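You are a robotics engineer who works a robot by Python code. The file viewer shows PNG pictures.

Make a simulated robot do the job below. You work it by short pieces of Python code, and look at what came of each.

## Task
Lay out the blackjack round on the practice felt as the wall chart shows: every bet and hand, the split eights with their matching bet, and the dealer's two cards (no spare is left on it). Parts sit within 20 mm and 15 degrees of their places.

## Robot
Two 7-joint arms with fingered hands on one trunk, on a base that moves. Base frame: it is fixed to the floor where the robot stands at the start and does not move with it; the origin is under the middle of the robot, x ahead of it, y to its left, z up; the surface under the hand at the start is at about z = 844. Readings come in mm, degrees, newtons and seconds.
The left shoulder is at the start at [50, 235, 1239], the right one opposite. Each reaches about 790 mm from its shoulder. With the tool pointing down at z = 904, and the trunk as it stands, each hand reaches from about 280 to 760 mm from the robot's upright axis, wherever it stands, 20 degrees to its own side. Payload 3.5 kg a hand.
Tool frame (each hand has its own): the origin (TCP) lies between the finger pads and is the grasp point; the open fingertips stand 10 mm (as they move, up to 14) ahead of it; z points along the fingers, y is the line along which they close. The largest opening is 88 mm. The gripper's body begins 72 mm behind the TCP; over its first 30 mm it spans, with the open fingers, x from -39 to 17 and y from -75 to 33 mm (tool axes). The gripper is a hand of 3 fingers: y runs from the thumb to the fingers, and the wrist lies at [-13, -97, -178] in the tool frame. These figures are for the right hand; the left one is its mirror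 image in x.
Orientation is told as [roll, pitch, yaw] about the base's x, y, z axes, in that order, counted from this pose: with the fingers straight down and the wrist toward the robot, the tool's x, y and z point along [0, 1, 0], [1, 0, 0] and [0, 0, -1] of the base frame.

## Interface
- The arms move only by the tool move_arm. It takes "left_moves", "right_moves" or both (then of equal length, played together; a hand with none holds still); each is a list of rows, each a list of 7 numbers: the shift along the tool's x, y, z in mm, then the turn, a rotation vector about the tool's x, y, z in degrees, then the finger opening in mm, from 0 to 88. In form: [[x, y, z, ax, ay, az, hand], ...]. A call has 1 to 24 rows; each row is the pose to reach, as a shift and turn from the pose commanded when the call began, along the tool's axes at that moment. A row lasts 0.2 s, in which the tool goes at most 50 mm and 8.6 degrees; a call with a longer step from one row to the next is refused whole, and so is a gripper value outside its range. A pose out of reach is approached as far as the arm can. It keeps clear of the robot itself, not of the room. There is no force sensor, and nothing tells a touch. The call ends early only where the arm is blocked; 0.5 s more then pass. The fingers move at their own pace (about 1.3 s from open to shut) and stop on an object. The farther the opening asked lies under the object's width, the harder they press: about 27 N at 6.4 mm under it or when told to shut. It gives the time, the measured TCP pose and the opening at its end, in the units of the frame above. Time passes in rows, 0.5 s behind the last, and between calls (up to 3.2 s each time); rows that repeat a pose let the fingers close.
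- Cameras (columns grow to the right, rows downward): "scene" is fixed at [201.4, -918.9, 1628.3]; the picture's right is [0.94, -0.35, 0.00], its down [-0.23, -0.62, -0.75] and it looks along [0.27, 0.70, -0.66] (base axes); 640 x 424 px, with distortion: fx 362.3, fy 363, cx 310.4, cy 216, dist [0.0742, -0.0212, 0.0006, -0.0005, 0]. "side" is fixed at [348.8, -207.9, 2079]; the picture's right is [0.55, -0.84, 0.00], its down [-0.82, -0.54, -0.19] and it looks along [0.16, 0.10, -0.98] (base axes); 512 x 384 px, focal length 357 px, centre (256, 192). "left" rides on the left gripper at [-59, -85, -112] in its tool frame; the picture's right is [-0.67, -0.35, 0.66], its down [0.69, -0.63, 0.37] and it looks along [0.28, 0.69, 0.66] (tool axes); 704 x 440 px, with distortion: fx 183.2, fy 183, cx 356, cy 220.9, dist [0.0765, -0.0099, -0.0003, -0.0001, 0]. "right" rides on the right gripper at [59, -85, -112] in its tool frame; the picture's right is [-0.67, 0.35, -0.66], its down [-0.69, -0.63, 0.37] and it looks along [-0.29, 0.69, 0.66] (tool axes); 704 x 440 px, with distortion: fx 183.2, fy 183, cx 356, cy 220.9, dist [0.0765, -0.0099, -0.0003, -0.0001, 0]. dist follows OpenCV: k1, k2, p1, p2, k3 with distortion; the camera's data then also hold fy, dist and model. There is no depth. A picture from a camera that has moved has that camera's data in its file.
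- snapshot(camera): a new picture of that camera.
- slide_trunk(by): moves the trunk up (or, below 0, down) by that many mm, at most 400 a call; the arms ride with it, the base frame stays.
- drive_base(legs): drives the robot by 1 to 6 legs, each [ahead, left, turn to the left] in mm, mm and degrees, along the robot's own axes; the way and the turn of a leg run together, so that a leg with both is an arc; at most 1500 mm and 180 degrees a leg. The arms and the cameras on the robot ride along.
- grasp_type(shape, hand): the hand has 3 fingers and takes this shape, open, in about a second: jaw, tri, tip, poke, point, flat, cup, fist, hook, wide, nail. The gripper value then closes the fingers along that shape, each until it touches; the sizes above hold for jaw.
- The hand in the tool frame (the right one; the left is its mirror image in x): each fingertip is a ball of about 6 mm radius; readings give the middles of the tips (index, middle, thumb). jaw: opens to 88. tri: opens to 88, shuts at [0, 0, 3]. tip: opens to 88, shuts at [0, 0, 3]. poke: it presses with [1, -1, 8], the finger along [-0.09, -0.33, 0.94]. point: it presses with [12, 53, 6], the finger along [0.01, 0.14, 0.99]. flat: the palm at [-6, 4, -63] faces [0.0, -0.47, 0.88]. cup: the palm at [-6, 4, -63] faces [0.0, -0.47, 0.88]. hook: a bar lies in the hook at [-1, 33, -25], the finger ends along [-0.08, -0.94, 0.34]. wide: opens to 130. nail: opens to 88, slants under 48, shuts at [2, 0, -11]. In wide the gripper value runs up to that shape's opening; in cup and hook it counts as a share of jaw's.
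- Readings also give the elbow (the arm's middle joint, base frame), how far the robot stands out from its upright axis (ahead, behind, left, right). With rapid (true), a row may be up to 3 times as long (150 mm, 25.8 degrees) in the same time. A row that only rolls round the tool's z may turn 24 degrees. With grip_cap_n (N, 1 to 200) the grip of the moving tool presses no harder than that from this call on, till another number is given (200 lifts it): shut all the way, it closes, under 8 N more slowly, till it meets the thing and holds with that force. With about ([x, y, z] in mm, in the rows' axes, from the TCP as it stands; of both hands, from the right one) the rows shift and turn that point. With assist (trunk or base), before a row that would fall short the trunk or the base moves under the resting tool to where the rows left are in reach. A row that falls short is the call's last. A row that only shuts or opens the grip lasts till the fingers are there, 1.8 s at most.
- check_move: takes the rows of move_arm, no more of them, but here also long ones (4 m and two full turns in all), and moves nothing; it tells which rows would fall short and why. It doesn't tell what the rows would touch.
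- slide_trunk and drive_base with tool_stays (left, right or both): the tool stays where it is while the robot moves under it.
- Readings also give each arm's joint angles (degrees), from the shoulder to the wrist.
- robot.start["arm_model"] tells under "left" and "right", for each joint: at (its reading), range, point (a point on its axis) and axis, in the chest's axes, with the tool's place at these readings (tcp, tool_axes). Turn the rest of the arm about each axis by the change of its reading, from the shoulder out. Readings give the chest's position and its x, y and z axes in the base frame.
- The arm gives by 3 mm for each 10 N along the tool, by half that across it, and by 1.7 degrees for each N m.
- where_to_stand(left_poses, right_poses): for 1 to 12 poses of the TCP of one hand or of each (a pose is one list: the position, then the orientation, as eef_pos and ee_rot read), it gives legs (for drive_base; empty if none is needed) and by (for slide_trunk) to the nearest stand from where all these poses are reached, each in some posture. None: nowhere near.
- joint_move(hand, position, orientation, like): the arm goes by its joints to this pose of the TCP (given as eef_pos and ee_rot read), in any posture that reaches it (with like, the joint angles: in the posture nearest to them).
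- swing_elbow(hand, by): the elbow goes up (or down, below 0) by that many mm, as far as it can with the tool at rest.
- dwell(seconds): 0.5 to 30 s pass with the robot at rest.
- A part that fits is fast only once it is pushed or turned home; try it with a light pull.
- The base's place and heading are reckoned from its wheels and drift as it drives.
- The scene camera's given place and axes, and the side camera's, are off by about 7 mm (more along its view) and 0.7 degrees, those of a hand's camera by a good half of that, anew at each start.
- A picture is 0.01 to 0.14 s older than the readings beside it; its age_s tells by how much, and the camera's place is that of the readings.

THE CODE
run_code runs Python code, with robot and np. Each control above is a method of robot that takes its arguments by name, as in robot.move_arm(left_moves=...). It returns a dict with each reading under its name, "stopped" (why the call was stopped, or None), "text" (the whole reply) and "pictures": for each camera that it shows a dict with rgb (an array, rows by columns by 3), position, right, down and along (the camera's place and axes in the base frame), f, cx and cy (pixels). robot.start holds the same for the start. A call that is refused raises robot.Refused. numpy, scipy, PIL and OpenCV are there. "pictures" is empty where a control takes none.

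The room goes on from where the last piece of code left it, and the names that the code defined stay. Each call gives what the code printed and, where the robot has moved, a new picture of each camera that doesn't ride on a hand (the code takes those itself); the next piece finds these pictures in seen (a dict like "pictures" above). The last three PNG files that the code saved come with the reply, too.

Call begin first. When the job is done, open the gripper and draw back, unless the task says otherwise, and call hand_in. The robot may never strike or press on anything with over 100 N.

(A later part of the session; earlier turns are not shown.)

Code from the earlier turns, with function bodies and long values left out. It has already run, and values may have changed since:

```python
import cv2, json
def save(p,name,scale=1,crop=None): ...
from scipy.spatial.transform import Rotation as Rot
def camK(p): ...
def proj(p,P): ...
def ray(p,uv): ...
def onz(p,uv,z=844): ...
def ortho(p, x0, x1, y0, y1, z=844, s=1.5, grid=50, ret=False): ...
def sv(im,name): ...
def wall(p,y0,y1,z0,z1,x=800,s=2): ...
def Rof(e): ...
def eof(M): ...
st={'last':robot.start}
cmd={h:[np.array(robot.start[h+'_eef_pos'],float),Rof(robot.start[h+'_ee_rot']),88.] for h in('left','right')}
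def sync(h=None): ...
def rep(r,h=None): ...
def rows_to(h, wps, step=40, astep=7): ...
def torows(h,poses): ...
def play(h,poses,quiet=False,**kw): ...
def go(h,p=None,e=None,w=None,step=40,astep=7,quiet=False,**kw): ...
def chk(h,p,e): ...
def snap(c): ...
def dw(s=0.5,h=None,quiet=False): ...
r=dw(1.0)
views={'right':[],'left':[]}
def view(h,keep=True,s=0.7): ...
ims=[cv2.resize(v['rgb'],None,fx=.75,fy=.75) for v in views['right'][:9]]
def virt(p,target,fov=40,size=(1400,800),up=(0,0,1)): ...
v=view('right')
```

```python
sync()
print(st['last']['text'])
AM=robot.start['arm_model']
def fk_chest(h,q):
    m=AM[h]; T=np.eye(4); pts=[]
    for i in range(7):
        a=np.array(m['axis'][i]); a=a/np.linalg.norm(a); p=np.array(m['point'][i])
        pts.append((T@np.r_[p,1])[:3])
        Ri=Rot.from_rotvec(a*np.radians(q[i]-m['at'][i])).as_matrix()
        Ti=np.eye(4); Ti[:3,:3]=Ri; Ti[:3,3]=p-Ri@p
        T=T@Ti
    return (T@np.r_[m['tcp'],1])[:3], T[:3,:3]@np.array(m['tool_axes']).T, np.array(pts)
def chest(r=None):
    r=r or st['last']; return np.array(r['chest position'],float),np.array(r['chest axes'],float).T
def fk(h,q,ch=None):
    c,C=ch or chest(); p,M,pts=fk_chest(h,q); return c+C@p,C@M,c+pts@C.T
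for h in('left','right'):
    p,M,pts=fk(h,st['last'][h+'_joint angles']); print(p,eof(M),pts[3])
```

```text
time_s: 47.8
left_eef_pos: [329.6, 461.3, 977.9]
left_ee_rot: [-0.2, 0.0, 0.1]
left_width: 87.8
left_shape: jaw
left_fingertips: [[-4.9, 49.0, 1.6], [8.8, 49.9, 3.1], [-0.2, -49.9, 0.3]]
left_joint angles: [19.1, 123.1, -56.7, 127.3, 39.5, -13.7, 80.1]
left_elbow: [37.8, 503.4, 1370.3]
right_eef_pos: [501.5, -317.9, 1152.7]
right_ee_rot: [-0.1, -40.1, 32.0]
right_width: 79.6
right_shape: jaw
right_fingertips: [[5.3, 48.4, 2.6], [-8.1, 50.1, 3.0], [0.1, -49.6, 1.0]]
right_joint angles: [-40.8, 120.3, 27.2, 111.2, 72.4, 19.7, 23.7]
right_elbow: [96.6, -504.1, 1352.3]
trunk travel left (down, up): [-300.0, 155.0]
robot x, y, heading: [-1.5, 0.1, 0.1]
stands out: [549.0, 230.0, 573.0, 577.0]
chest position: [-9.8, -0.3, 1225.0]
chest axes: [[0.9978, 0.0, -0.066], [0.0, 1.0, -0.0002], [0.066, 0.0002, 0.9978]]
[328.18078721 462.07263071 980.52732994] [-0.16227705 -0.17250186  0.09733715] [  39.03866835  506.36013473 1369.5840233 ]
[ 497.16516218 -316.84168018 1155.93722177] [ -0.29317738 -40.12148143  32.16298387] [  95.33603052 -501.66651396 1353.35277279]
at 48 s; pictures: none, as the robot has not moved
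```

```python
from scipy.optimize import least_squares
HE={'right':np.zeros(6),'left':np.zeros(6)}
def cor(v,h,he=None,dv=None):
    he=HE[h] if he is None else he
    M=v['M']; pos=v['pos']
    K,d,Rm,c=camK(v)
    ct=M.T@(c-pos)+he[:3]; Rt=Rot.from_rotvec(np.radians(he[3:])).as_matrix()@(M.T@Rm.T)
    if dv is not None:
        pos=pos+dv[:3]; M=Rot.from_rotvec(np.radians(dv[3:])).as_matrix()@M
    Rw=M@Rt; q=dict(v); q['position']=pos+M@ct; q['right'],q['down'],q['along']=Rw.T
    return q
def patch(p,c,hx,hy,s=2):
    xs=c[0]+hx-(np.arange(int(2*hx*s))+.5)/s; ys=c[1]+hy-(np.arange(int(2*hy*s))+.5)/s
    Y,X=np.meshgrid(ys,xs); uv=proj(p,np.stack([X,Y,np.full_like(X,c[2])],-1)).astype(np.float32)
    ok=(uv[...,0]>2)&(uv[...,0]<p['rgb'].shape[1]-3)&(uv[...,1]>3)&(uv[...,1]<p['rgb'].shape[0]-3)
    g=p['rgb'][...,1].astype(np.float32)
    return cv2.remap(g,uv[...,0],uv[...,1],cv2.INTER_CUBIC),ok,uv
def handmask(h):
    m=np.zeros((440,704),np.uint8)
    poly=np.array([(300,345),(300,310),(345,270),(350,215),(410,183),(470,195),(550,240),(640,212),(704,205),(704,440),(500,440),(500,380),(435,295),(390,320)])
    if h=='left': poly=np.c_[712-poly[:,0],poly[:,1]]; poly[poly[:,0]<10,0]=0
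    cv2.fillPoly(m,[poly.astype(np.int32)],1); return m
HM={h:handmask(h) for h in HE}
def resol(p,c):
    u=proj(p,np.array([c,c+[1,0,0],c+[0,1,0]])); J=np.c_[u[1]-u[0],u[2]-u[0]]
    return np.linalg.svd(J)[1][1]
def visible(p,h,c,hx,hy):
    g,ok,uv=patch(p,c,hx,hy,.5)
    if not ok.all(): return False
    return not HM[h][uv[...,1].astype(int),uv[...,0].astype(int)].any()
def match(pref,p,c,hx,hy,sr=10,s=2):
    a,_,_=patch(pref,c,hx,hy,s); b,_,_=patch(p,c,hx+sr,hy+sr,s)
    sg=max(.8,.5*s/min(resol(p,c),resol(pref,c)))
    a=cv2.GaussianBlur(a,(0,0),sg); b=cv2.GaussianBlur(b,(0,0),sg*.7)
    r=cv2.matchTemplate(b,a,cv2.TM_CCOEFF_NORMED); i,j=np.unravel_index(r.argmax(),r.shape)
    if i in(0,r.shape[0]-1) or j in(0,r.shape[1]-1): return None
    di=.5*(r[i-1,j]-r[i+1,j])/(r[i-1,j]-2*r[i,j]+r[i+1,j]); dj=.5*(r[i,j-1]-r[i,j+1])/(r[i,j-1]-2*r[i,j]+r[i,j+1])
    return np.array([-(i+di-sr*s)/s,-(j+dj-sr*s)/s,0]),r[i,j]
def observe(h,LM,vs,dvs=None,sr=10,thr=.8):
    obs=[]; cv_=[cor(v,h,dv=None if dvs is None else dvs[i]) for i,v in enumerate(vs)]
    for n,(c,hx,hy) in LM.items():
        c=np.array(c,float)
        ids=[i for i,p in enumerate(cv_) if visible(p,h,c,hx,hy) and resol(p,c)>.22]
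        if len(ids)<2: continue
        ref=max(ids,key=lambda i:resol(cv_[i],c)); o=[(n,ref,proj(cv_[ref],c))]
        for i in ids:
            if i==ref: continue
            m=match(cv_[ref],cv_[i],c,hx,hy,sr)
            if m and m[1]>thr: o.append((n,i,proj(cv_[i],c+m[0])))
        if len(o)>1: obs+=o
    return obs
def bundle(h,LM,vs,obs,sp=.4,sa=.08,fixhe=False):
    names=sorted({o[0] for o in obs}); ix={n:i for i,n in enumerate(names)}; nv=len(vs)
    x0=np.r_[HE[h],np.zeros(6*nv),np.concatenate([LM[n][0] for n in names])]
    by=[[o for o in obs if o[1]==i] for i in range(nv)]; he0=HE[h].copy()
    def f(x):
        he=x[:6]; dv=x[6:6+6*nv].reshape(-1,6); X=x[6+6*nv:].reshape(-1,3); rs=[]
        for i,v in enumerate(vs):
            if by[i]:
                rs.append(((proj(cor(v,h,he,dv[i]),X[[ix[o[0]] for o in by[i]]])-np.array([o[2] for o in by[i]]))/.3).ravel())
        rs.append((dv/np.array([sp]*3+[sa]*3)).ravel()); rs.append((he-he0)*1e3 if fixhe else he/np.array([3,3,3,.4,.4,.4]))
        return np.concatenate(rs)
    s=least_squares(f,x0,loss='soft_l1',max_nfev=30)
    x=s.x; HE[h]=x[:6].copy(); X=x[6+6*nv:].reshape(-1,3)
    cov=np.linalg.pinv(s.jac.T@s.jac); sd=np.sqrt(np.diag(cov))
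    for n in names: LM[n]=(X[ix[n]].copy(),)+tuple(LM[n][1:])
    print('he',np.round(x[:6],2),'sd',np.round(sd[:6],2),'rms px',np.sqrt(np.mean(s.fun[:2*len(obs)]**2))*.3,len(obs))
    return x[6:6+6*nv].reshape(-1,6),{n:(sd[6+6*nv+3*ix[n]:][:3],sum(o[0]==n for o in obs)) for n in names}
LMR={'back1':([333,-479,852],12,20),'back2':([288,-477,852],12,20),'8c_a':([448,-474,852],18,22),'8c_b':([402,-482,852],18,22),
'6c':([540,-487,852],35,22),'3h':([652,-479,852],35,22),'green':([335,-563,865],13,13),'red':([441,-564,868],13,13),'white':([542,-564,865],13,13),
'screw':([262,-525,844],7,9),'dealer':([330,-262,844],12,30),'school':([330,-345,844],12,32),'3to2':([410,-222,844],15,32),'pays':([410,-150,844],15,32),
'b3a':([555,-291,844],12,12),'b3b':([537,-355,844],12,12),'b3c':([443,-332,844],12,12),'b3d':([460,-268,844],12,12),'c3':([620,-342,844],45,45),'fc':([263,-417,844],6,6),
'b2a':([577,-116,844],12,12),'b2b':([577,-182,844],12,12),'b2c':([477,-182,844],12,12),'b2d':([477,-116,844],12,12),'cs':([647,-157,844],45,45),'c2':([647,-36,844],45,45)}
VR=[v for i,v in enumerate(views['right']) if i not in (9,13)]
dvs=None
for it in range(3):
    obs=observe('right',LMR,VR,dvs,sr=10 if it==0 else 5)
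    dvs,info=bundle('right',LMR,VR,obs)
for n in info: print(n,np.round(LMR[n][0],1),np.round(info[n][0],1),info[n][1])
print(np.round(dvs,2))
```

```text
he [ 1.41  4.82 -0.99  0.13 -0.31 -0.16] sd [0.54 0.5  1.01 0.09 0.07 0.07] rms px 0.07191052839248434 132
he [ 1.43  4.8  -1.02  0.13 -0.31 -0.16] sd [0.54 0.5  1.02 0.09 0.07 0.07] rms px 0.07135932878095536 133
he [ 1.42  4.8  -1.02  0.13 -0.31 -0.16] sd [0.54 0.5  1.02 0.09 0.07 0.07] rms px 0.07115665445428027 133
3h [ 651.9 -480.2  855.4] [1.9 0.7 1.8] 3
3to2 [ 414.1 -221.4  843.6] [0.5 0.6 1.3] 5
6c [ 543.7 -486.7  855.1] [0.7 0.6 1.3] 6
8c_a [ 452.8 -474.2  855.1] [0.5 0.5 1.1] 9
8c_b [ 406.8 -484.1  855.1] [0.4 0.5 1.1] 8
b2a [ 582.3 -113.8  843.3] [1.  1.  1.5] 5
b2b [ 582.  -180.3  843.5] [0.9 0.8 1.4] 5
b2c [ 479.8 -180.2  843.6] [0.6 0.7 1.3] 6
b2d [ 479.7 -114.1  843.2] [0.8 1.2 1.6] 3
b3a [ 558.5 -289.   843.6] [0.7 0.7 1.3] 5
b3b [ 541.7 -353.9  843.7] [0.6 0.6 1.2] 8
b3c [ 446.5 -330.7  843.7] [0.5 0.5 1.1] 9
b3d [ 463.2 -266.2  843.6] [0.6 0.6 1.2] 6
back1 [ 336.3 -478.6  854.6] [0.4 0.5 1.1] 6
back2 [ 291.5 -474.6  854.5] [0.4 0.5 1.3] 3
c2 [652.1 -33.6 844.1] [2.8 2.6 3.1] 2
c3 [ 625.7 -341.8  843.4] [1.  0.8 1.4] 4
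cs [ 652.6 -155.6  844. ] [2.4 1.6 2.5] 3
dealer [ 333.3 -259.2  843.9] [0.5 0.6 1.2] 4
fc [ 262.3 -416.2  842.8] [0.6 0.9 1.7] 2
green [ 334.9 -557.8  867.8] [0.4 0.5 1.1] 6
pays [ 412.9 -146.6  843.7] [0.7 0.9 1.5] 3
red [ 446.1 -562.8  874.6] [0.5 0.5 1.1] 9
school [ 333.3 -341.8  843.9] [0.5 1.1 1.6] 3
screw [ 265.5 -522.5  845.6] [0.4 0.5 1.2] 3
white [ 546.6 -563.3  867.9] [0.7 0.6 1.2] 7
[[ 0.27  0.45  0.19  0.03 -0.02  0.03]
 [-0.82  0.28  0.03  0.02  0.04  0.03]
 [ 1.14  0.05  0.3   0.01 -0.01  0.06]
 [-0.03 -0.65 -0.04 -0.02  0.   -0.  ]
 [ 0.78  0.23  0.11  0.01 -0.02 -0.12]
 [-0.49  0.25 -0.95  0.   -0.01 -0.05]
 [-0.17 -0.19  0.55  0.03 -0.01 -0.06]
 [ 1.06 -0.41 -0.12 -0.02 -0.01  0.01]
 [-0.06 -0.14 -0.37 -0.02  0.02  0.  ]
 [-0.41 -0.39  0.53 -0.    0.   -0.03]
 [-0.96  0.46 -0.16  0.01  0.04  0.04]
 [ 0.15  0.03 -0.36 -0.01  0.    0.03]
 [ 0.1  -0.12  0.02 -0.02 -0.02 -0.03]]
at 48 s; pictures: none, as the robot has not moved
```

```python
def wts(**k):
    r=robot.where_to_stand(**k); return r['text']
print(wts(right_poses=[[335,-558,870,0,0,20],[547,-563,870,0,0,20],[627,162,850,0,0,40],[652,-34,850,0,0,30],[626,-342,850,0,0,0]]))
print(wts(right_poses=[[335,-558,870,0,0,20],[547,-563,870,0,0,20],[652,-34,850,0,0,30],[626,-342,850,0,0,0]]))
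print(wts(right_poses=[[314,-477,857,0,0,90],[430,-479,857,0,0,90],[545,-487,857,0,0,90],[652,-480,857,0,0,90]]))
print(wts(right_poses=[[325,-135,850,0,0,90],[530,-147,850,0,0,90],[483,103,850,0,0,105],[502,-47,850,0,0,90]]))
print(wts(left_poses=[[545,377,857,0,0,-90],[662,285,857,0,0,-90],[318,285,857,0,0,-90],[318,367,857,0,0,-90]]))
print(wts(left_poses=[[505,130,850,0,0,-75],[503,-312,850,0,0,-105],[471,-323,850,0,0,-105],[325,-55,850,0,0,-90]]))
def ik(h,p,M,q0,ch=None,wq=.02,elb=None):
    lim=np.array(AM[h]['range']); ch=ch or chest()
    def f(q):
        pp,MM,pts=fk(h,q,ch)
        return np.r_[pp-p,Rot.from_matrix(M.T@MM).as_rotvec(degrees=True)*4,wq*(q-q0)]
    s=least_squares(f,np.clip(q0,lim[:,0]+1.01,lim[:,1]-1.01),bounds=(lim[:,0]+1,lim[:,1]-1),max_nfev=60)
    return s.x,np.linalg.norm(s.fun[:6])
p,M,pts=fk('right',st['last']['right_joint angles']); print(np.round(pts)); print(np.linalg.norm(pts[3]-pts[1]),np.linalg.norm(pts[5]-pts[3]), M.T@(pts[5]-p), M.T@(pts[6]-p))
```

```text
legs: [[150.0, 0.0, 0.0]]
by: -100.0
legs: [[75.0, 0.0, 0.0]]
by: -200.0
legs: [[150.0, -150.0, 0.0]]
by: -100.0
legs: [[75.0, 75.0, 0.0]]
by: -100.0
legs: [[75.0, 0.0, 0.0], [0.0, 0.0, -30.0]]
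by: -100.0
legs: [[75.0, -225.0, 0.0]]
by: -100.0
[[  28. -172. 1224.]
 [  15. -238. 1229.]
 [  31. -317. 1269.]
 [  95. -502. 1353.]
 [ 185. -494. 1319.]
 [ 344. -427. 1229.]
 [ 389. -399. 1217.]]
302.4711351381259 287.3453443012551 [ -12.59024883  -96.90634342 -177.73590227] [ -12.61179146  -63.76807799 -133.83513204]
at 51 s; pictures: scene, side
```

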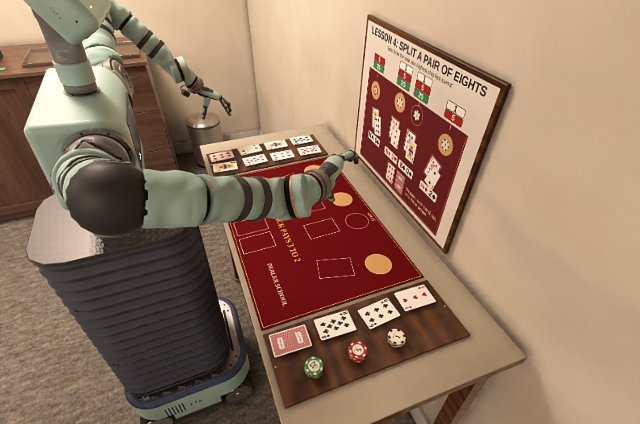

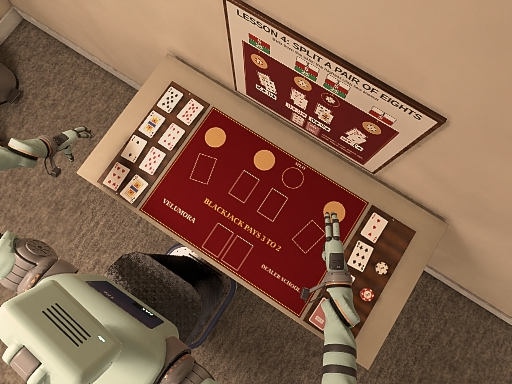

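```python
CV=[cor(v,'right',dv=dvs[i]) for i,v in enumerate(VR)]
sv(np.hstack([ortho(CV[1],250,720,-620,-420,z=855,s=2.5),ortho(CV[7],250,720,-620,-420,z=855,s=2.5),ortho(CV[2],250,720,-620,-420,z=855,s=2.5)]),'a.png')
save(seen['scene'],'b.png',3,(0,150,330,424))
save(views['right'][4],'c.png',3,(0,0,400,250))
```

```text
at 51 s; pictures: a.png, b.png, c.png
```

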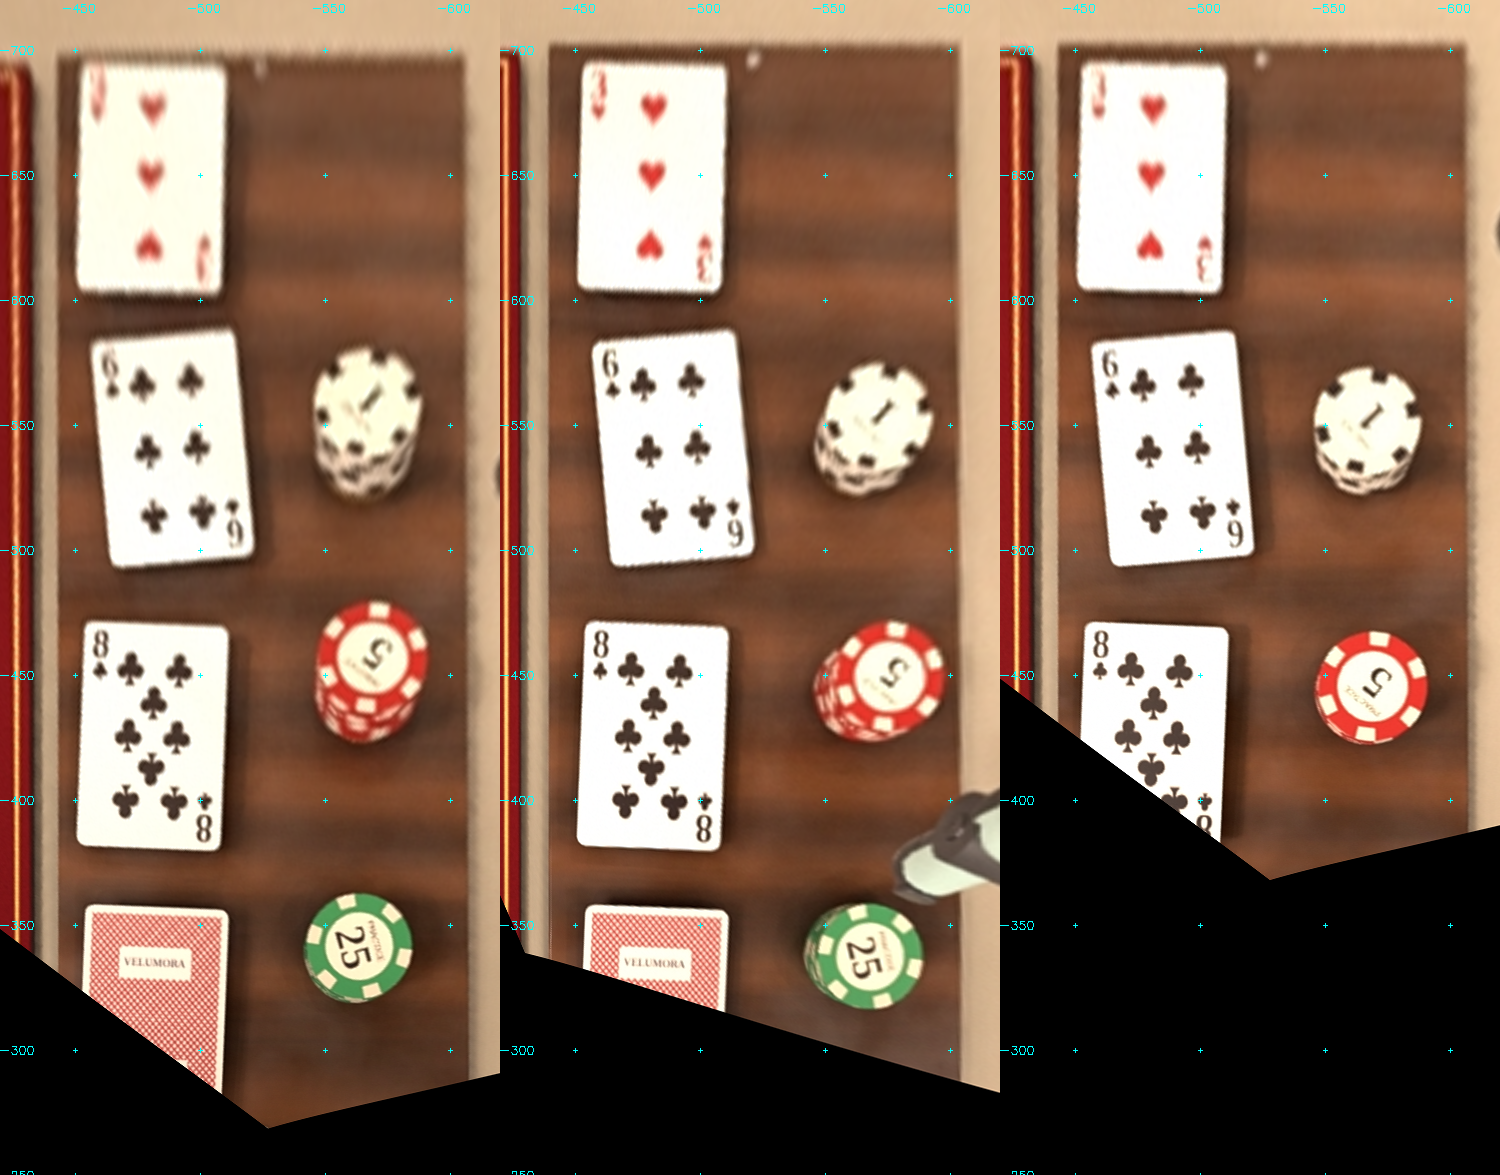

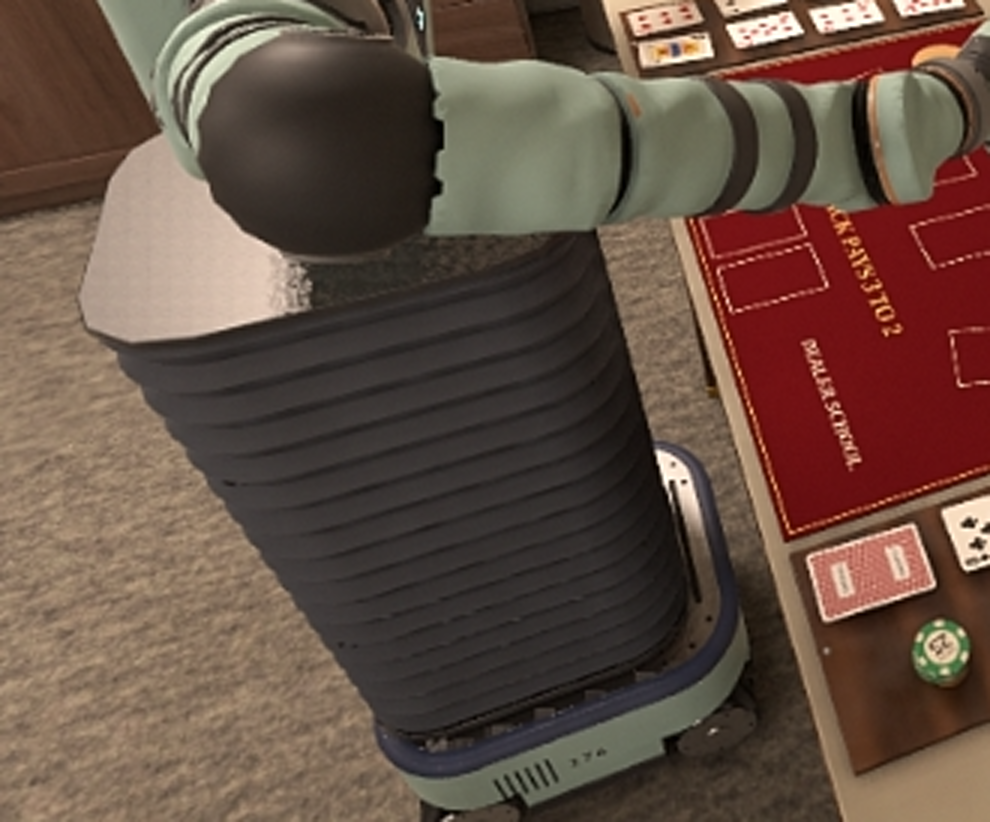

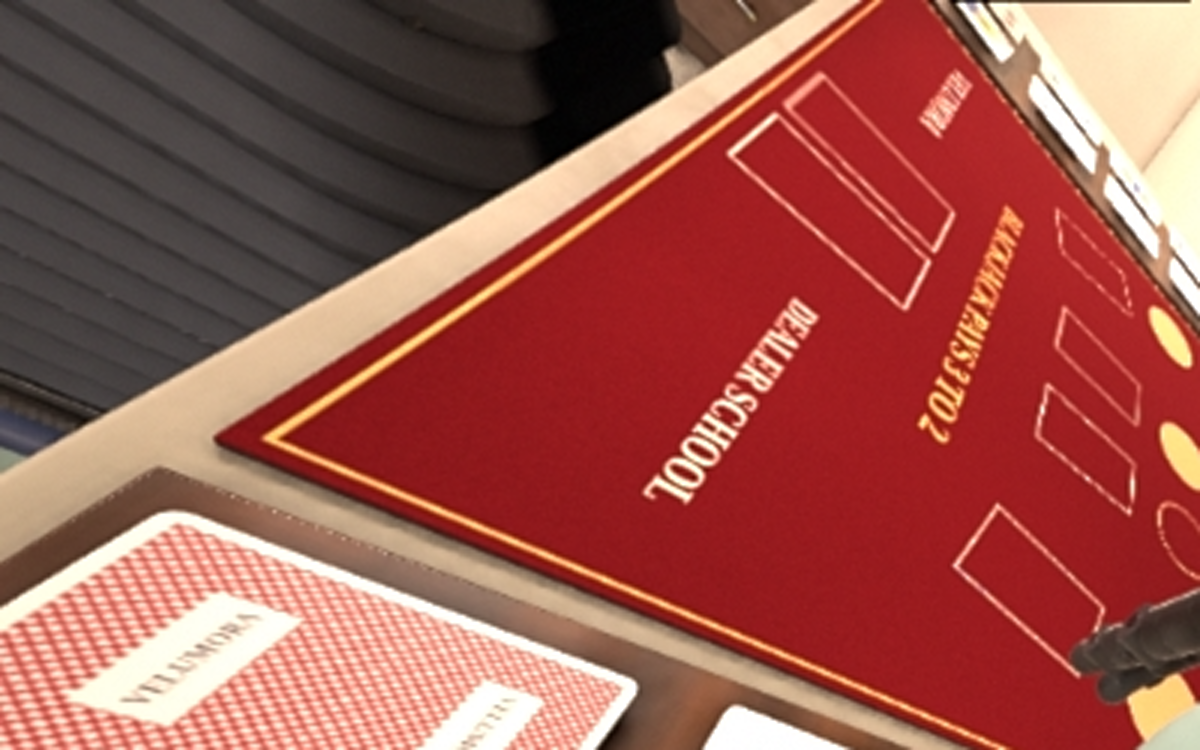

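```python
def ony(p,uv,y):
    c,v=ray(p,uv); t=(y-c[1])/v[:,1]; return c+v*t[:,None]
for y in (100,140): print(ony(seen['scene'],[(200,228),(220,305)],y), ony(CV[4],[(680/3,45/3),(668/3,80/3)],y))
print(onz(CV[4],[(0,468/3),(800/3,25/3)],838))
print(ony(seen['scene'],[(230,355)],-110))
```

```text
[[169.66065044 100.         745.87854311]
 [166.60890793 100.         289.25260099]] [[163.69279127 100.         725.25558162]
 [159.70687784 100.         695.69148412]]
[[168.41462631 140.         711.23642094]
 [165.24307843 140.         236.68424692]] [[150.99391435 140.         703.83010224]
 [146.75684491 140.         672.40314424]]
[[ 242.41517832 -448.9378464   838.        ]
 [ 248.35222678   17.48722905  838.        ]]
[[ 161.96952507 -110.          235.02653503]]
at 51 s; pictures: none, as the robot has not moved
```

```python
def play(h,poses,quiet=False,check=True,**kw):
    for i in range(0,len(poses),24):
        ch=poses[i:i+24]; rows=torows(h,ch)
        if check:
            t=robot.check_move(**{h+'_moves':rows})['text']
            if not t.startswith('every row is in reach'): raise RuntimeError(t)
        r=robot.move_arm(**{h+'_moves':rows},**kw)
        st['last']=r
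        cmd[h]=[ch[-1][0].copy(),ch[-1][1].copy(),ch[-1][2]]
        err=np.linalg.norm(np.array(r[h+'_eef_pos'])-cmd[h][0])
        if r['stopped'] or err>10 or 'short' in r['text']:
            print(r['text']); sync(h); raise RuntimeError('stopped/short %.1f'%err)
    if not quiet: rep(r,h)
    return r
go('left',[380,420,1200],[0,0,0])
go('right',[450,-380,1200],[0,0,0])
r=robot.slide_trunk(by=-170); rep(r); print(r['text']); sync()
```

```text
left pos [381.7, 419.2, 1202.8] rot [-0.1, 0.0, 0.1] w 87.8 t 55.7 
Traceback (most recent call last):
  File "code16", line 17, in <module>
    go('right',[450,-380,1200],[0,0,0])
    ~~^^^^^^^^^^^^^^^^^^^^^^^^^^^^^^^^^
  File "code4", line 42, in go
    return play(h,rows_to(h,[(p,M,w)],step,astep),quiet,**kw)
  File "code16", line 7, in play
    if not t.startswith('every row is in reach'): raise RuntimeError(t)
                                                  ^^^^^^^^^^^^^^^^^^^^^
RuntimeError: right hand would fall short: row 7, 8 (row 7: joint 2, 7 at its end (1 is at the shoulder); short by 4.0 mm and 3.0 degrees; another posture of the arm reaches the last pose; with assist the robot looks for a place from which the rows are in reach)
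right fingertips at the last pose, as now bent (base frame): [[499.0, -375.0, 1201.0], [500.0, -389.0, 1200.0], [400.0, -380.0, 1202.0]]
at 56 s; pictures: scene, side
```

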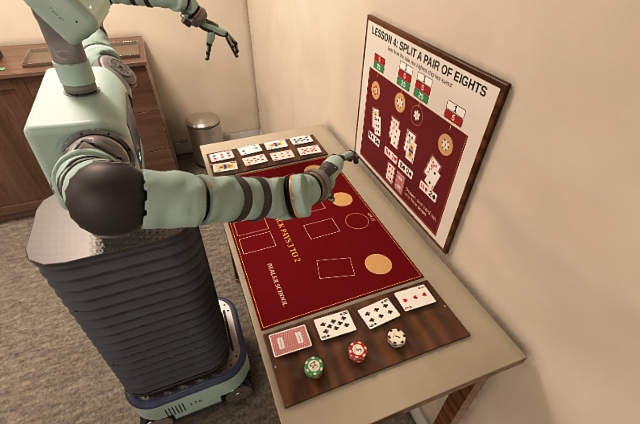

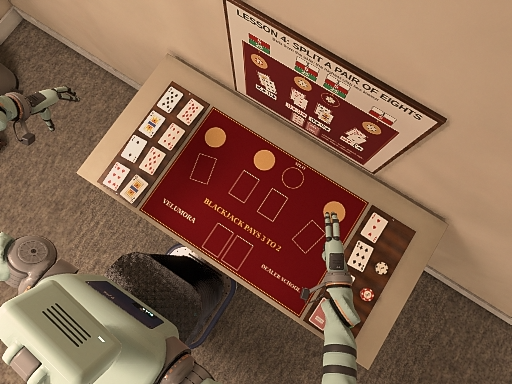

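```python
print(st['last']['left_joint angles'],st['last']['left_elbow'])
c,C=chest(); CH=(c+[0,0,-170],C)
rng=np.random.default_rng(0)
def sols(h,p,e,ch,n=40):
    lim=np.array(AM[h]['range']); out=[]
    for i in range(n):
        q0=rng.uniform(lim[:,0],lim[:,1]); q,er=ik(h,np.array(p,float),Rof(e),q0,ch,wq=.001)
        if er<2: out.append((np.min(np.minimum(q-lim[:,0],lim[:,1]-q)),q,fk(h,q,ch)[2][3]))
    return sorted(out,key=lambda t:-t[0])
import time; t=time.time()
for p,e in [([446,-563,875],[0,0,0]),([600,-40,850],[0,0,30]),([430,-480,857],[0,0,90])]:
    print(p,e)
    for m,q,el in sols('right',p,e,CH,24)[:12]: print('  ',round(m),np.round(q),np.round(el))
print(time.time()-t)
```

```text
[50.8, 127.7, -39.7, 120.2, 125.9, -59.3, 37.8] [-1.1, 490.0, 1388.1]
[446, -563, 875] [0, 0, 0]
   56 [  9.  70.  17.  88.  97. -87.  20.] [  81. -524.  964.]
   56 [ 10.  68.  18.  88.  96. -90.  21.] [  84. -520.  955.]
   50 [  20.   51.   32.   89.   88. -114.   22.] [ 131. -476.  894.]
   41 [ 36. 106. -50.  89. 122. -41.   4.] [  77. -529. 1131.]
   24 [  38.   32.   53.   90.   74. -140.   16.] [ 219. -395.  871.]
   24 [103.  29. 123.  90. -37. -93. -76.] [ 338. -300. 1133.]
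   23 [ 63.  20.  80.  90. 107. 141.  55.] [ 307. -317.  934.]
   21 [   9.   72.   16.   88. -132.   85.  151.] [  78. -526.  970.]
   9 [ -41.  138.   -6.   84. -155.  -25.  -59.] [ 146. -459. 1219.]
   9 [  6.  96.  -9.  88. -96.  54. 163.] [  66. -538. 1084.]
   6 [119.  43. 141.  89. -66. -67. -91.] [ 296. -342. 1211.]
   2 [ 123.  104. -145.   89.  -68.   33.  158.] [  91. -517. 1166.]
[600, -40, 850] [0, 0, 30]
   62 [ 87.  39. -80.  77.  87. -58.  50.] [ 339. -317. 1067.]
   60 [ 81.  37. -71.  77.  84. -65.  49.] [ 337. -319. 1041.]
   59 [ 78.  36. -65.  77.  82. -68.  49.] [ 336. -318. 1026.]
   57 [ 75.  34. -60.  77.  80. -72.  48.] [ 334. -315. 1010.]
   33 [ 107.   36. -114.   77.  102.  -33.   47.] [ 337. -279. 1153.]
   21 [ 102.   38. -106.   77. -103.   39. -151.] [ 339. -293. 1134.]
   17 [ 116.   31. -130.   77.  -73.   20. -153.] [ 330. -243. 1186.]
   11 [  87.   39.  -80.   77. -124.   58. -161.] [ 339. -317. 1066.]
   1 [  63.   23.  -35.   76. -163.   90.  170.] [ 319. -283.  941.]
   1 [  63.   23.  -35.   76. -163.   90.  170.] [ 319. -283.  941.]
   1 [ 62. -22.  31.  76. 132. 107. 116.] [262. -93. 907.]
   1 [ 56.   1.  -5.  76. 163. 106. 142.] [ 290. -197.  889.]
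[430, -480, 857] [0, 0, 90]
   58 [ 74.  88. -89.  66. -64.  99.  43.] [ 173. -507. 1107.]
   55 [ 50.  84. -50.  66. -85. 109.  46.] [ 163. -515. 1060.]
   50 [ 45.  81. -38.  65. -94. 114.  46.] [ 162. -515. 1042.]
   49 [ 80.  88. -98.  66. -60.  97.  42.] [ 177. -504. 1116.]
   48 [ 42.  79. -33.  65. -98. 116.  46.] [ 162. -514. 1033.]
   22 [  96.   85. -125.   66.  -46.   93.   36.] [ 191. -490. 1143.]
   17 [ 96.  30. 124.  66.  28. 147. -43.] [ 339. -316. 1095.]
   11 [  35.   63.    1.   65.  153. -146.  -31.] [ 178. -491.  964.]
   10 [103.  36. 137.  65.  28. 129. -28.] [ 329. -331. 1131.]
   10 [  36.   70.  -12.   65.  154. -132.  -42.] [ 168. -504.  990.]
   9 [  37.   73.  -18.   65.  155. -126.  -47.] [ 165. -508. 1004.]
   8 [  35.   59.    6.   65.  156. -156.  -23.] [ 184. -482.  952.]
21.693944692611694
at 56 s; pictures: none, as the robot has not moved
```

```python
r=robot.slide_trunk(by=-170); rep(r); print(r['text']); sync()
for h,p in(('right',[450,-330,1030]),('left',[450,330,1030])):
    q,er=ik(h,np.array(p,float),Rof([0,0,0]),np.array([70,55,-55,100,100,-80,30 if h=='right' else 60.]),wq=.01); print(h,np.round(q),er,np.round(fk(h,q)[2][3]))
    for m,q,el in sols(h,p,[0,0,0],chest(),16)[:8]: print('  ',round(m),np.round(q),np.round(el))
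```

```text
left pos [381.9, 418.4, 1031.9] rot [-0.1, -0.3, 0.2] w 87.8 t 60.7 
right pos [500.2, -319.2, 986.4] rot [-0.3, -40.0, 31.8] w 79.6 t 60.7 
time_s: 60.7
left_eef_pos: [381.9, 418.4, 1031.9]
left_ee_rot: [-0.1, -0.3, 0.2]
left_width: 87.8
left_shape: jaw
left_fingertips: [[-4.9, 49.0, 1.6], [8.8, 49.9, 3.1], [-0.2, -49.9, 0.3]]
left_joint angles: [72.4, 147.1, -51.3, 128.4, 137.8, -55.2, 25.8]
left_elbow: [-7.1, 450.7, 1222.9]
right_eef_pos: [500.2, -319.2, 986.4]
right_ee_rot: [-0.3, -40.0, 31.8]
right_width: 79.6
right_shape: jaw
right_fingertips: [[5.3, 48.4, 2.6], [-8.1, 50.1, 3.0], [0.1, -49.6, 1.0]]
right_joint angles: [-64.2, 98.3, 71.7, 123.4, 14.7, 5.0, 80.6]
right_elbow: [83.9, -530.6, 1125.8]
trunk travel left (down, up): [-130.0, 325.0]
robot x, y, heading: [-1.5, 0.1, 0.1]
stands out: [549.0, 238.0, 520.0, 602.0]
chest position: [54.2, -1.1, 1045.4]
chest axes: [[0.9619, 0.0001, -0.2736], [0.0, 1.0, 0.0002], [0.2736, -0.0002, 0.9619]]
right [  38.   95.   13.  126.  122. -108.   81.] 0.00877185735657282 [ 175. -529. 1081.]
   20 [ 17. 105.  28. 124. 120. -93.  74.] [ 146. -524. 1126.]
   17 [  48.  125.  -14.  126.  -95.   68. -155.] [ 106. -490. 1206.]
   14 [  97.  114.  -57.  129. -110.   84. -158.] [ 131. -517. 1155.]
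   12 [ 144.  113. -103.  130. -116.   88. -160.] [ 136. -520. 1145.]
   10 [ 117.  -10.   77.  130.   -8. -154.  -19.] [ 378.  -85. 1084.]
   4 [  37.   96.   14.  126. -126.  107. -168.] [ 173. -529. 1085.]
   1 [ 35. 146. -15. 125. 133. -43.  43.] [  85. -418. 1280.]
   1 [115.  -9.  74. 130.  35. 163.  23.] [ 382.  -91. 1073.]
left [  40.   94.   12.  126.  123. -110.   82.] 0.00807201353546556 [ 180.  530. 1075.]
   22 [-17. 108.  60. 122. 119. -89.  72.] [ 138.  520. 1140.]
   18 [  37.   98.   13.  126.  122. -105.   79.] [ 169.  530. 1092.]
   14 [ 146.   -9.  105.  130.  -50. -106.  -56.] [ 320.   57. 1200.]
   13 [ 106.  113.  -65.  129. -111.   85. -159.] [ 134.  519. 1152.]
   11 [  40.  136.  -12.  126.  -83.   54. -156.] [  92.  456. 1248.]
   9 [ 117.  -10.   77.  130.   -7. -155.  -18.] [ 378.   85. 1083.]
   8 [162.  -2. 122. 129. -67. -82. -67.] [ 271.   75. 1272.]
   7 [163.  -2. 123. 129. -68. -81. -67.] [ 269.   76. 1274.]
at 61 s; pictures: scene, side
```

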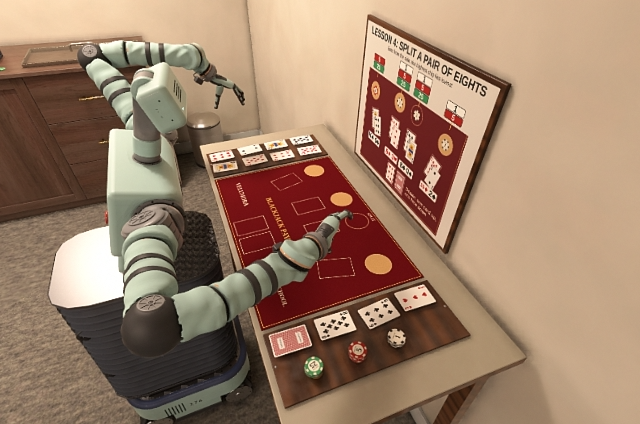

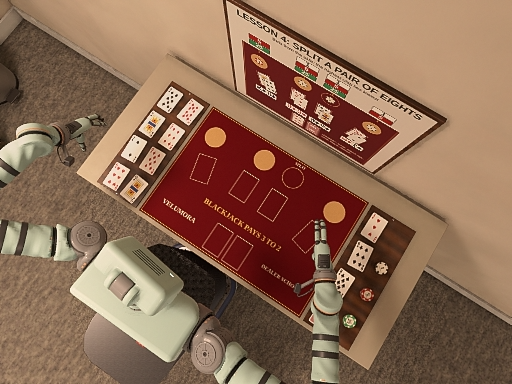

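```python
def jm(h,p,e,like):
    r=robot.joint_move(hand=h,position=list(map(float,p)),orientation=list(map(float,e)),like=list(map(float,like))); rep(r,h); sync(h); print(r[h+'_joint angles'],r[h+'_elbow']); return r
q,er=ik('right',np.array([560,-330,1010.]),Rof([0,0,0]),np.array([60,70,-30,100,110,-90,50.]),wq=.01); print(np.round(q),er,np.round(fk('right',q)[2][3]))
r=jm('right',[560,-330,1010],[0,0,0],q)
for p,e in [([627,162,850],[0,0,35]),([652,-34,850],[0,0,25]),([335,-558,870],[0,0,0]),([335,-558,870],[0,0,-30]),([547,-563,870],[0,0,0]),([430,-480,857],[0,0,90]),([652,-480,857],[0,0,90]),([314,-477,857],[0,0,90]),([483,103,850],[0,0,105]),([325,-135,850],[0,0,90])]:
    qq,er=ik('right',np.array(p,float),Rof(e),q,wq=.01)
    print(p,e,np.round(qq),round(er,1),np.round(fk('right',qq)[2][3]),chk('right',p,e).split('\n')[0][:150])
```

```text
[  72.   85.  -28.  108.  108. -101.   71.] 0.0014674553066794647 [ 252. -502. 1075.]
right pos [560.5, -329.8, 1010.5] rot [0.1, 0.1, 0.0] w 79.6 t 66.5 
[73.3, 86.4, -28.9, 107.9, 109.2, -100.8, 71.1] [247.0, -502.4, 1078.3]
[627, 162, 850] [0, 0, 35] [ 99.   9. -61.  55.  76. -75.  53.] 0.0 [ 403. -147. 1008.] every row is in reach
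[652, -34, 850] [0, 0, 25] [ 83.  35. -50.  83.  76. -86.  59.] 0.0 [ 398. -309.  971.] every row is in reach
[335, -558, 870] [0, 0, 0] [ 107.  146. -111.  116.  120.  -46.   -5.] 0.0 [ -29. -489. 1115.] every row is in reach
[335, -558, 870] [0, 0, -30] [ 77. 143. -94. 127.  82. -33.  59.] 0.0 [-1.00e+00 -4.74e+02  1.19e+03] every row is in reach
[547, -563, 870] [0, 0, 0] [ 25.  83.   4.  80. 104. -74.  17.] 0.0 [ 170. -531. 1003.] every row is in reach
[430, -480, 857] [0, 0, 90] [  26.   69.   18.   82.  162. -147.  -23.] 0.0 [ 179. -514.  939.] every row is in reach
[652, -480, 857] [0, 0, 90] [  90.   57.  -54.   11.  153. -123.  -70.] 44.1 [ 371. -394. 1045.] right hand would fall short: row 1 (row 1: the arm is stretched; short by 45.0 mm and 17.0 degrees; no clear posture reaches the last pose from here; 
[314, -477, 857] [0, 0, 90] [ 123.  130. -124.  105.  163.  -98.  -72.] 0.0 [  51. -523. 1100.] every row is in reach
[483, 103, 850] [0, 0, 105] [ 85.  23. -52.  84. 115. -89.  -8.] 0.0 [ 405. -242.  961.] every row is in reach
[325, -135, 850] [0, 0, 90] [  35.   27.   -1.  143.  147. -155.   48.] 5.2 [ 236. -353.  790.] every row is in reach
at 72 s; pictures: scene, side
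```

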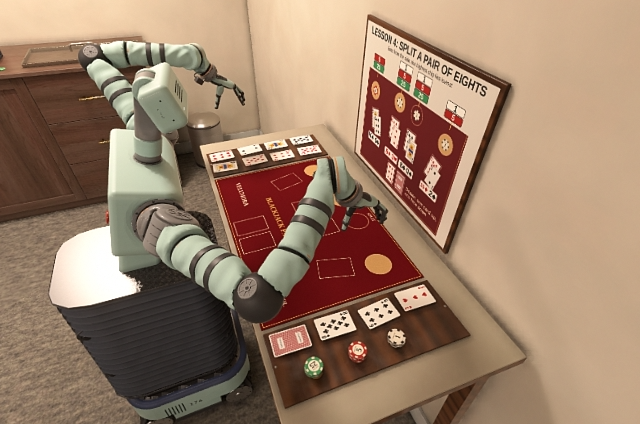

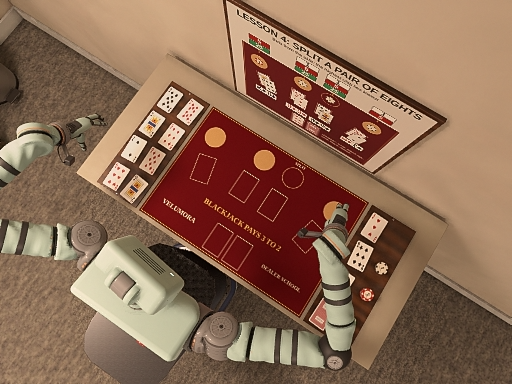

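```python
go('right',[640,-250,1020],[0,-30,0]); va=view('right')
go('right',[640,-50,1020],[0,-30,10]); vb=view('right')
print(st['last']['right_joint angles'],st['last']['right_elbow'])
sv(wall(cor(va,'right'),-400,200,850,1250,x=795,s=2.5),'a.png')
sv(wall(cor(vb,'right'),-400,200,850,1250,x=795,s=2.5),'b.png')
```

```text
right pos [637.3, -251.1, 1018.8] rot [-0.3, -30.1, 0.4] w 79.3 t 75.1 
right view 15 [ 637.5 -251.4 1018.7] [ -0.3 -30.    0.4] cmd [ 640. -250. 1020.] [  0. -30.   0.] w 79.3 base [-1.5, 0.1, 0.1] chest [55.0, 0.4, 1045.0]
right pos [637.0, -47.4, 1019.2] rot [-0.2, -30.1, 9.8] w 79.3 t 78.1 
right view 16 [ 637.3  -47.1 1019. ] [ -0.1 -30.   10. ] cmd [ 640.  -50. 1020.] [  0. -30.  10.] w 79.3 base [-1.5, 0.1, 0.1] chest [56.1, 2.9, 1044.6]
[86.2, 42.6, -42.1, 109.0, 57.7, -101.0, 89.8] [396.6, -340.4, 1006.5]
at 79 s; pictures: scene, side, a.png, b.png
```

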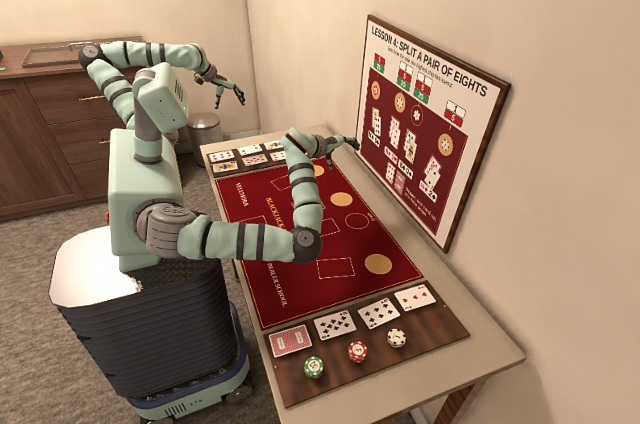

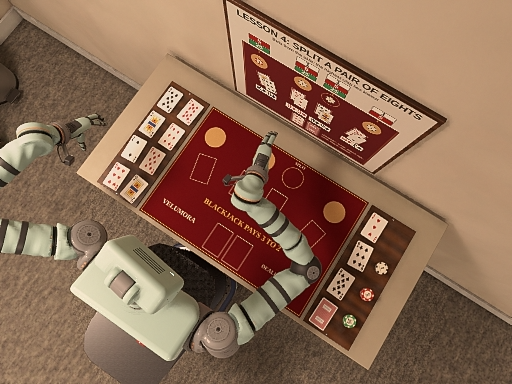

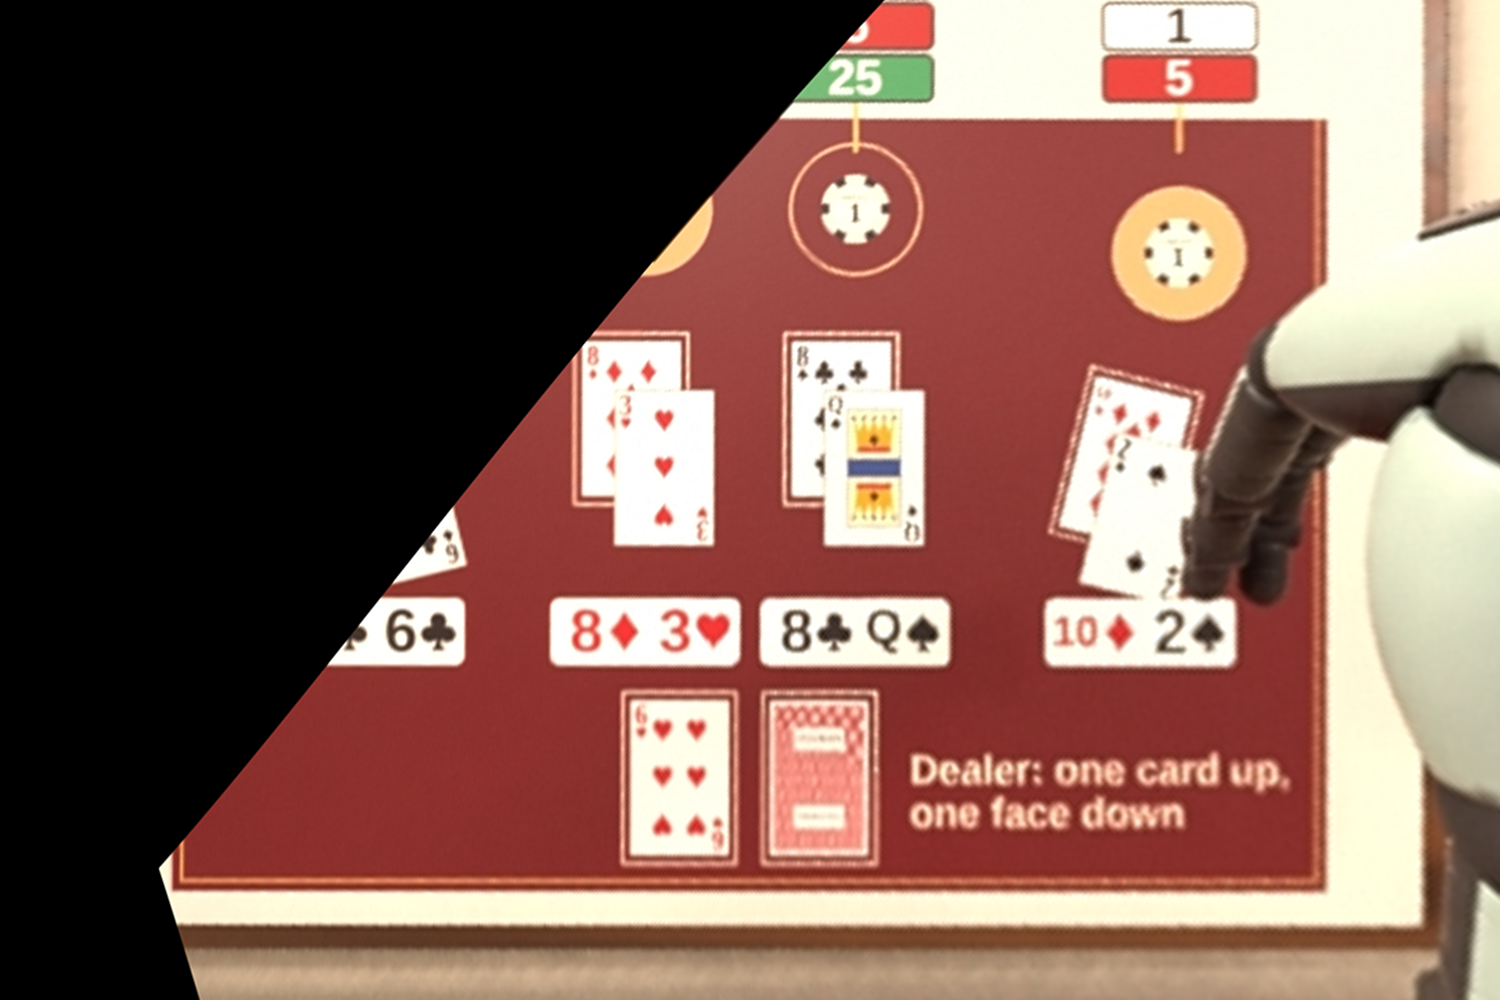

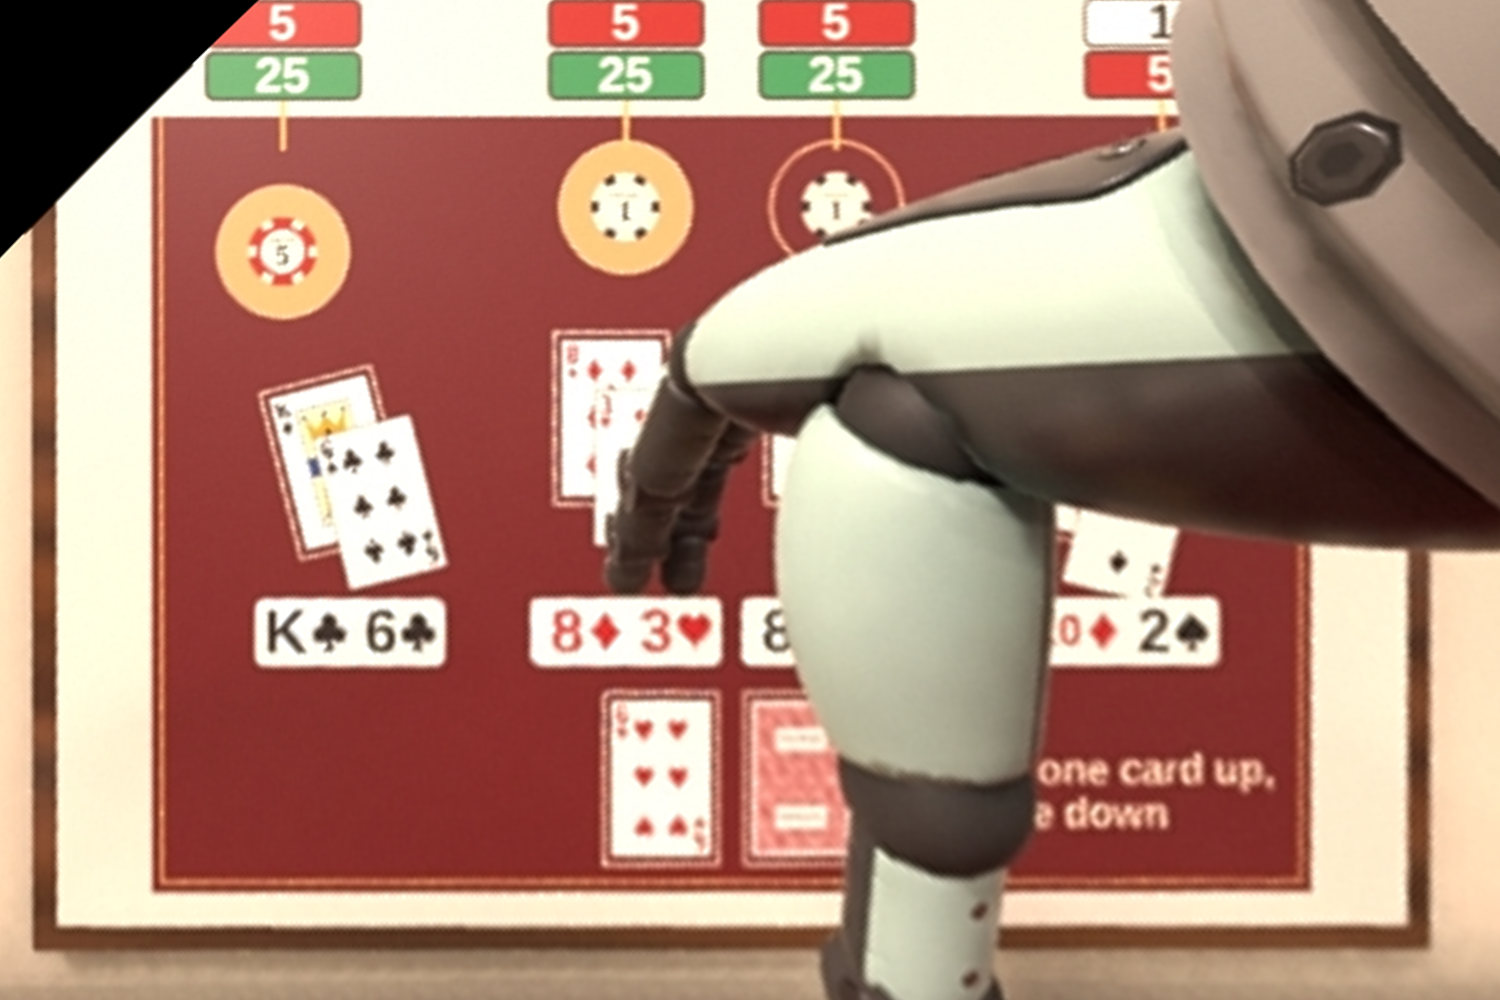

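```python
go('right',[600,40,940],[0,0,20]); view('right')
go('right',[560,-100,940],[0,0,0]); view('right')
def grip(h,w,n=3,quiet=True,**kw):
    r=play(h,[(cmd[h][0],cmd[h][1],w)]*n,quiet=True,check=False,**kw)
    print('grip',w,'->',r[h+'_width'],r[h+'_fingertips'],np.round(r[h+'_eef_pos'],1)); return r
fp={}
for w in (70,57,48,39,30,39,48,57,70,88):
    grip('right',w); fp[w]=view('right',keep=False,s=.5) if w in(57,39) else None
```

```text
right pos [601.3, 41.0, 940.1] rot [-0.2, 0.1, 20.1] w 79.3 t 83.2 
right view 17 [601.7  41.3 940.2] [ 0.   0.2 20. ] cmd [600.  40. 940.] [ 0.  0. 20.] w 79.3 base [-1.5, 0.1, 0.1] chest [56.3, 3.2, 1044.5]
right pos [561.2, -100.7, 940.6] rot [0.0, -0.4, 0.1] w 79.3 t 85.8 
right view 18 [560.3 -99.8 940.9] [-0.3 -0.2 -0. ] cmd [ 560. -100.  940.] [-0.  0. -0.] w 79.3 base [-1.5, 0.1, 0.1] chest [55.8, 0.5, 1044.5]
grip 70 -> 69.8 [[5.4, 41.0, 2.9], [-9.2, 41.5, 2.5], [-0.1, -40.5, 2.8]] [560.3 -99.8 940.9]
grip 57 -> 58.9 [[5.2, 33.8, 2.6], [-9.1, 35.3, 2.5], [0.7, -34.3, 2.5]] [560.3 -99.8 940.9]
right view 18 [560.3 -99.8 940.9] [-0.3 -0.2 -0. ] cmd [ 560. -100.  940.] [-0.  0. -0.] w 59.1 base [-1.5, 0.1, 0.1] chest [55.8, 0.5, 1044.6]
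grip 48 -> 48.8 [[5.3, 29.7, 2.8], [-8.7, 30.0, 3.2], [-0.6, -30.5, 2.8]] [560.3 -99.8 940.9]
grip 39 -> 38.6 [[4.9, 25.3, 2.9], [-9.2, 25.2, 3.3], [0.0, -27.1, 3.1]] [560.3 -99.8 940.9]
right view 18 [560.3 -99.8 940.9] [-0.3 -0.2 -0. ] cmd [ 560. -100.  940.] [-0.  0. -0.] w 38.6 base [-1.5, 0.1, 0.1] chest [55.8, 0.5, 1044.6]
grip 30 -> 29.4 [[4.4, 21.4, 2.6], [-8.9, 19.6, 2.9], [-0.6, -22.1, 1.7]] [560.3 -99.8 940.9]
grip 39 -> 37.6 [[5.3, 25.6, 3.4], [-8.2, 25.5, 2.9], [-0.1, -25.9, 2.4]] [560.3 -99.8 940.9]
right view 18 [560.3 -99.8 940.9] [-0.3 -0.2 -0. ] cmd [ 560. -100.  940.] [-0.  0. -0.] w 37.6 base [-1.5, 0.1, 0.1] chest [55.8, 0.5, 1044.6]
grip 48 -> 46.3 [[5.0, 29.9, 3.1], [-9.1, 29.8, 2.7], [-0.5, -30.1, 1.6]] [560.3 -99.8 940.9]
grip 57 -> 55.9 [[5.2, 34.0, 2.8], [-8.6, 33.6, 2.6], [-1.2, -34.9, 2.2]] [560.3 -99.8 940.9]
right view 18 [560.3 -99.8 940.9] [-0.3 -0.2 -0. ] cmd [ 560. -100.  940.] [-0.  0. -0.] w 55.9 base [-1.5, 0.1, 0.1] chest [55.8, 0.5, 1044.6]
grip 70 -> 70.3 [[5.1, 41.1, 3.8], [-8.9, 41.4, 3.3], [-0.5, -42.6, 2.9]] [560.3 -99.8 940.9]
grip 88 -> 81.3 [[5.1, 49.5, 1.9], [-9.0, 50.0, 2.1], [-0.1, -50.2, 1.2]] [560.3 -99.8 940.9]
at 106 s; pictures: scene, side
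```

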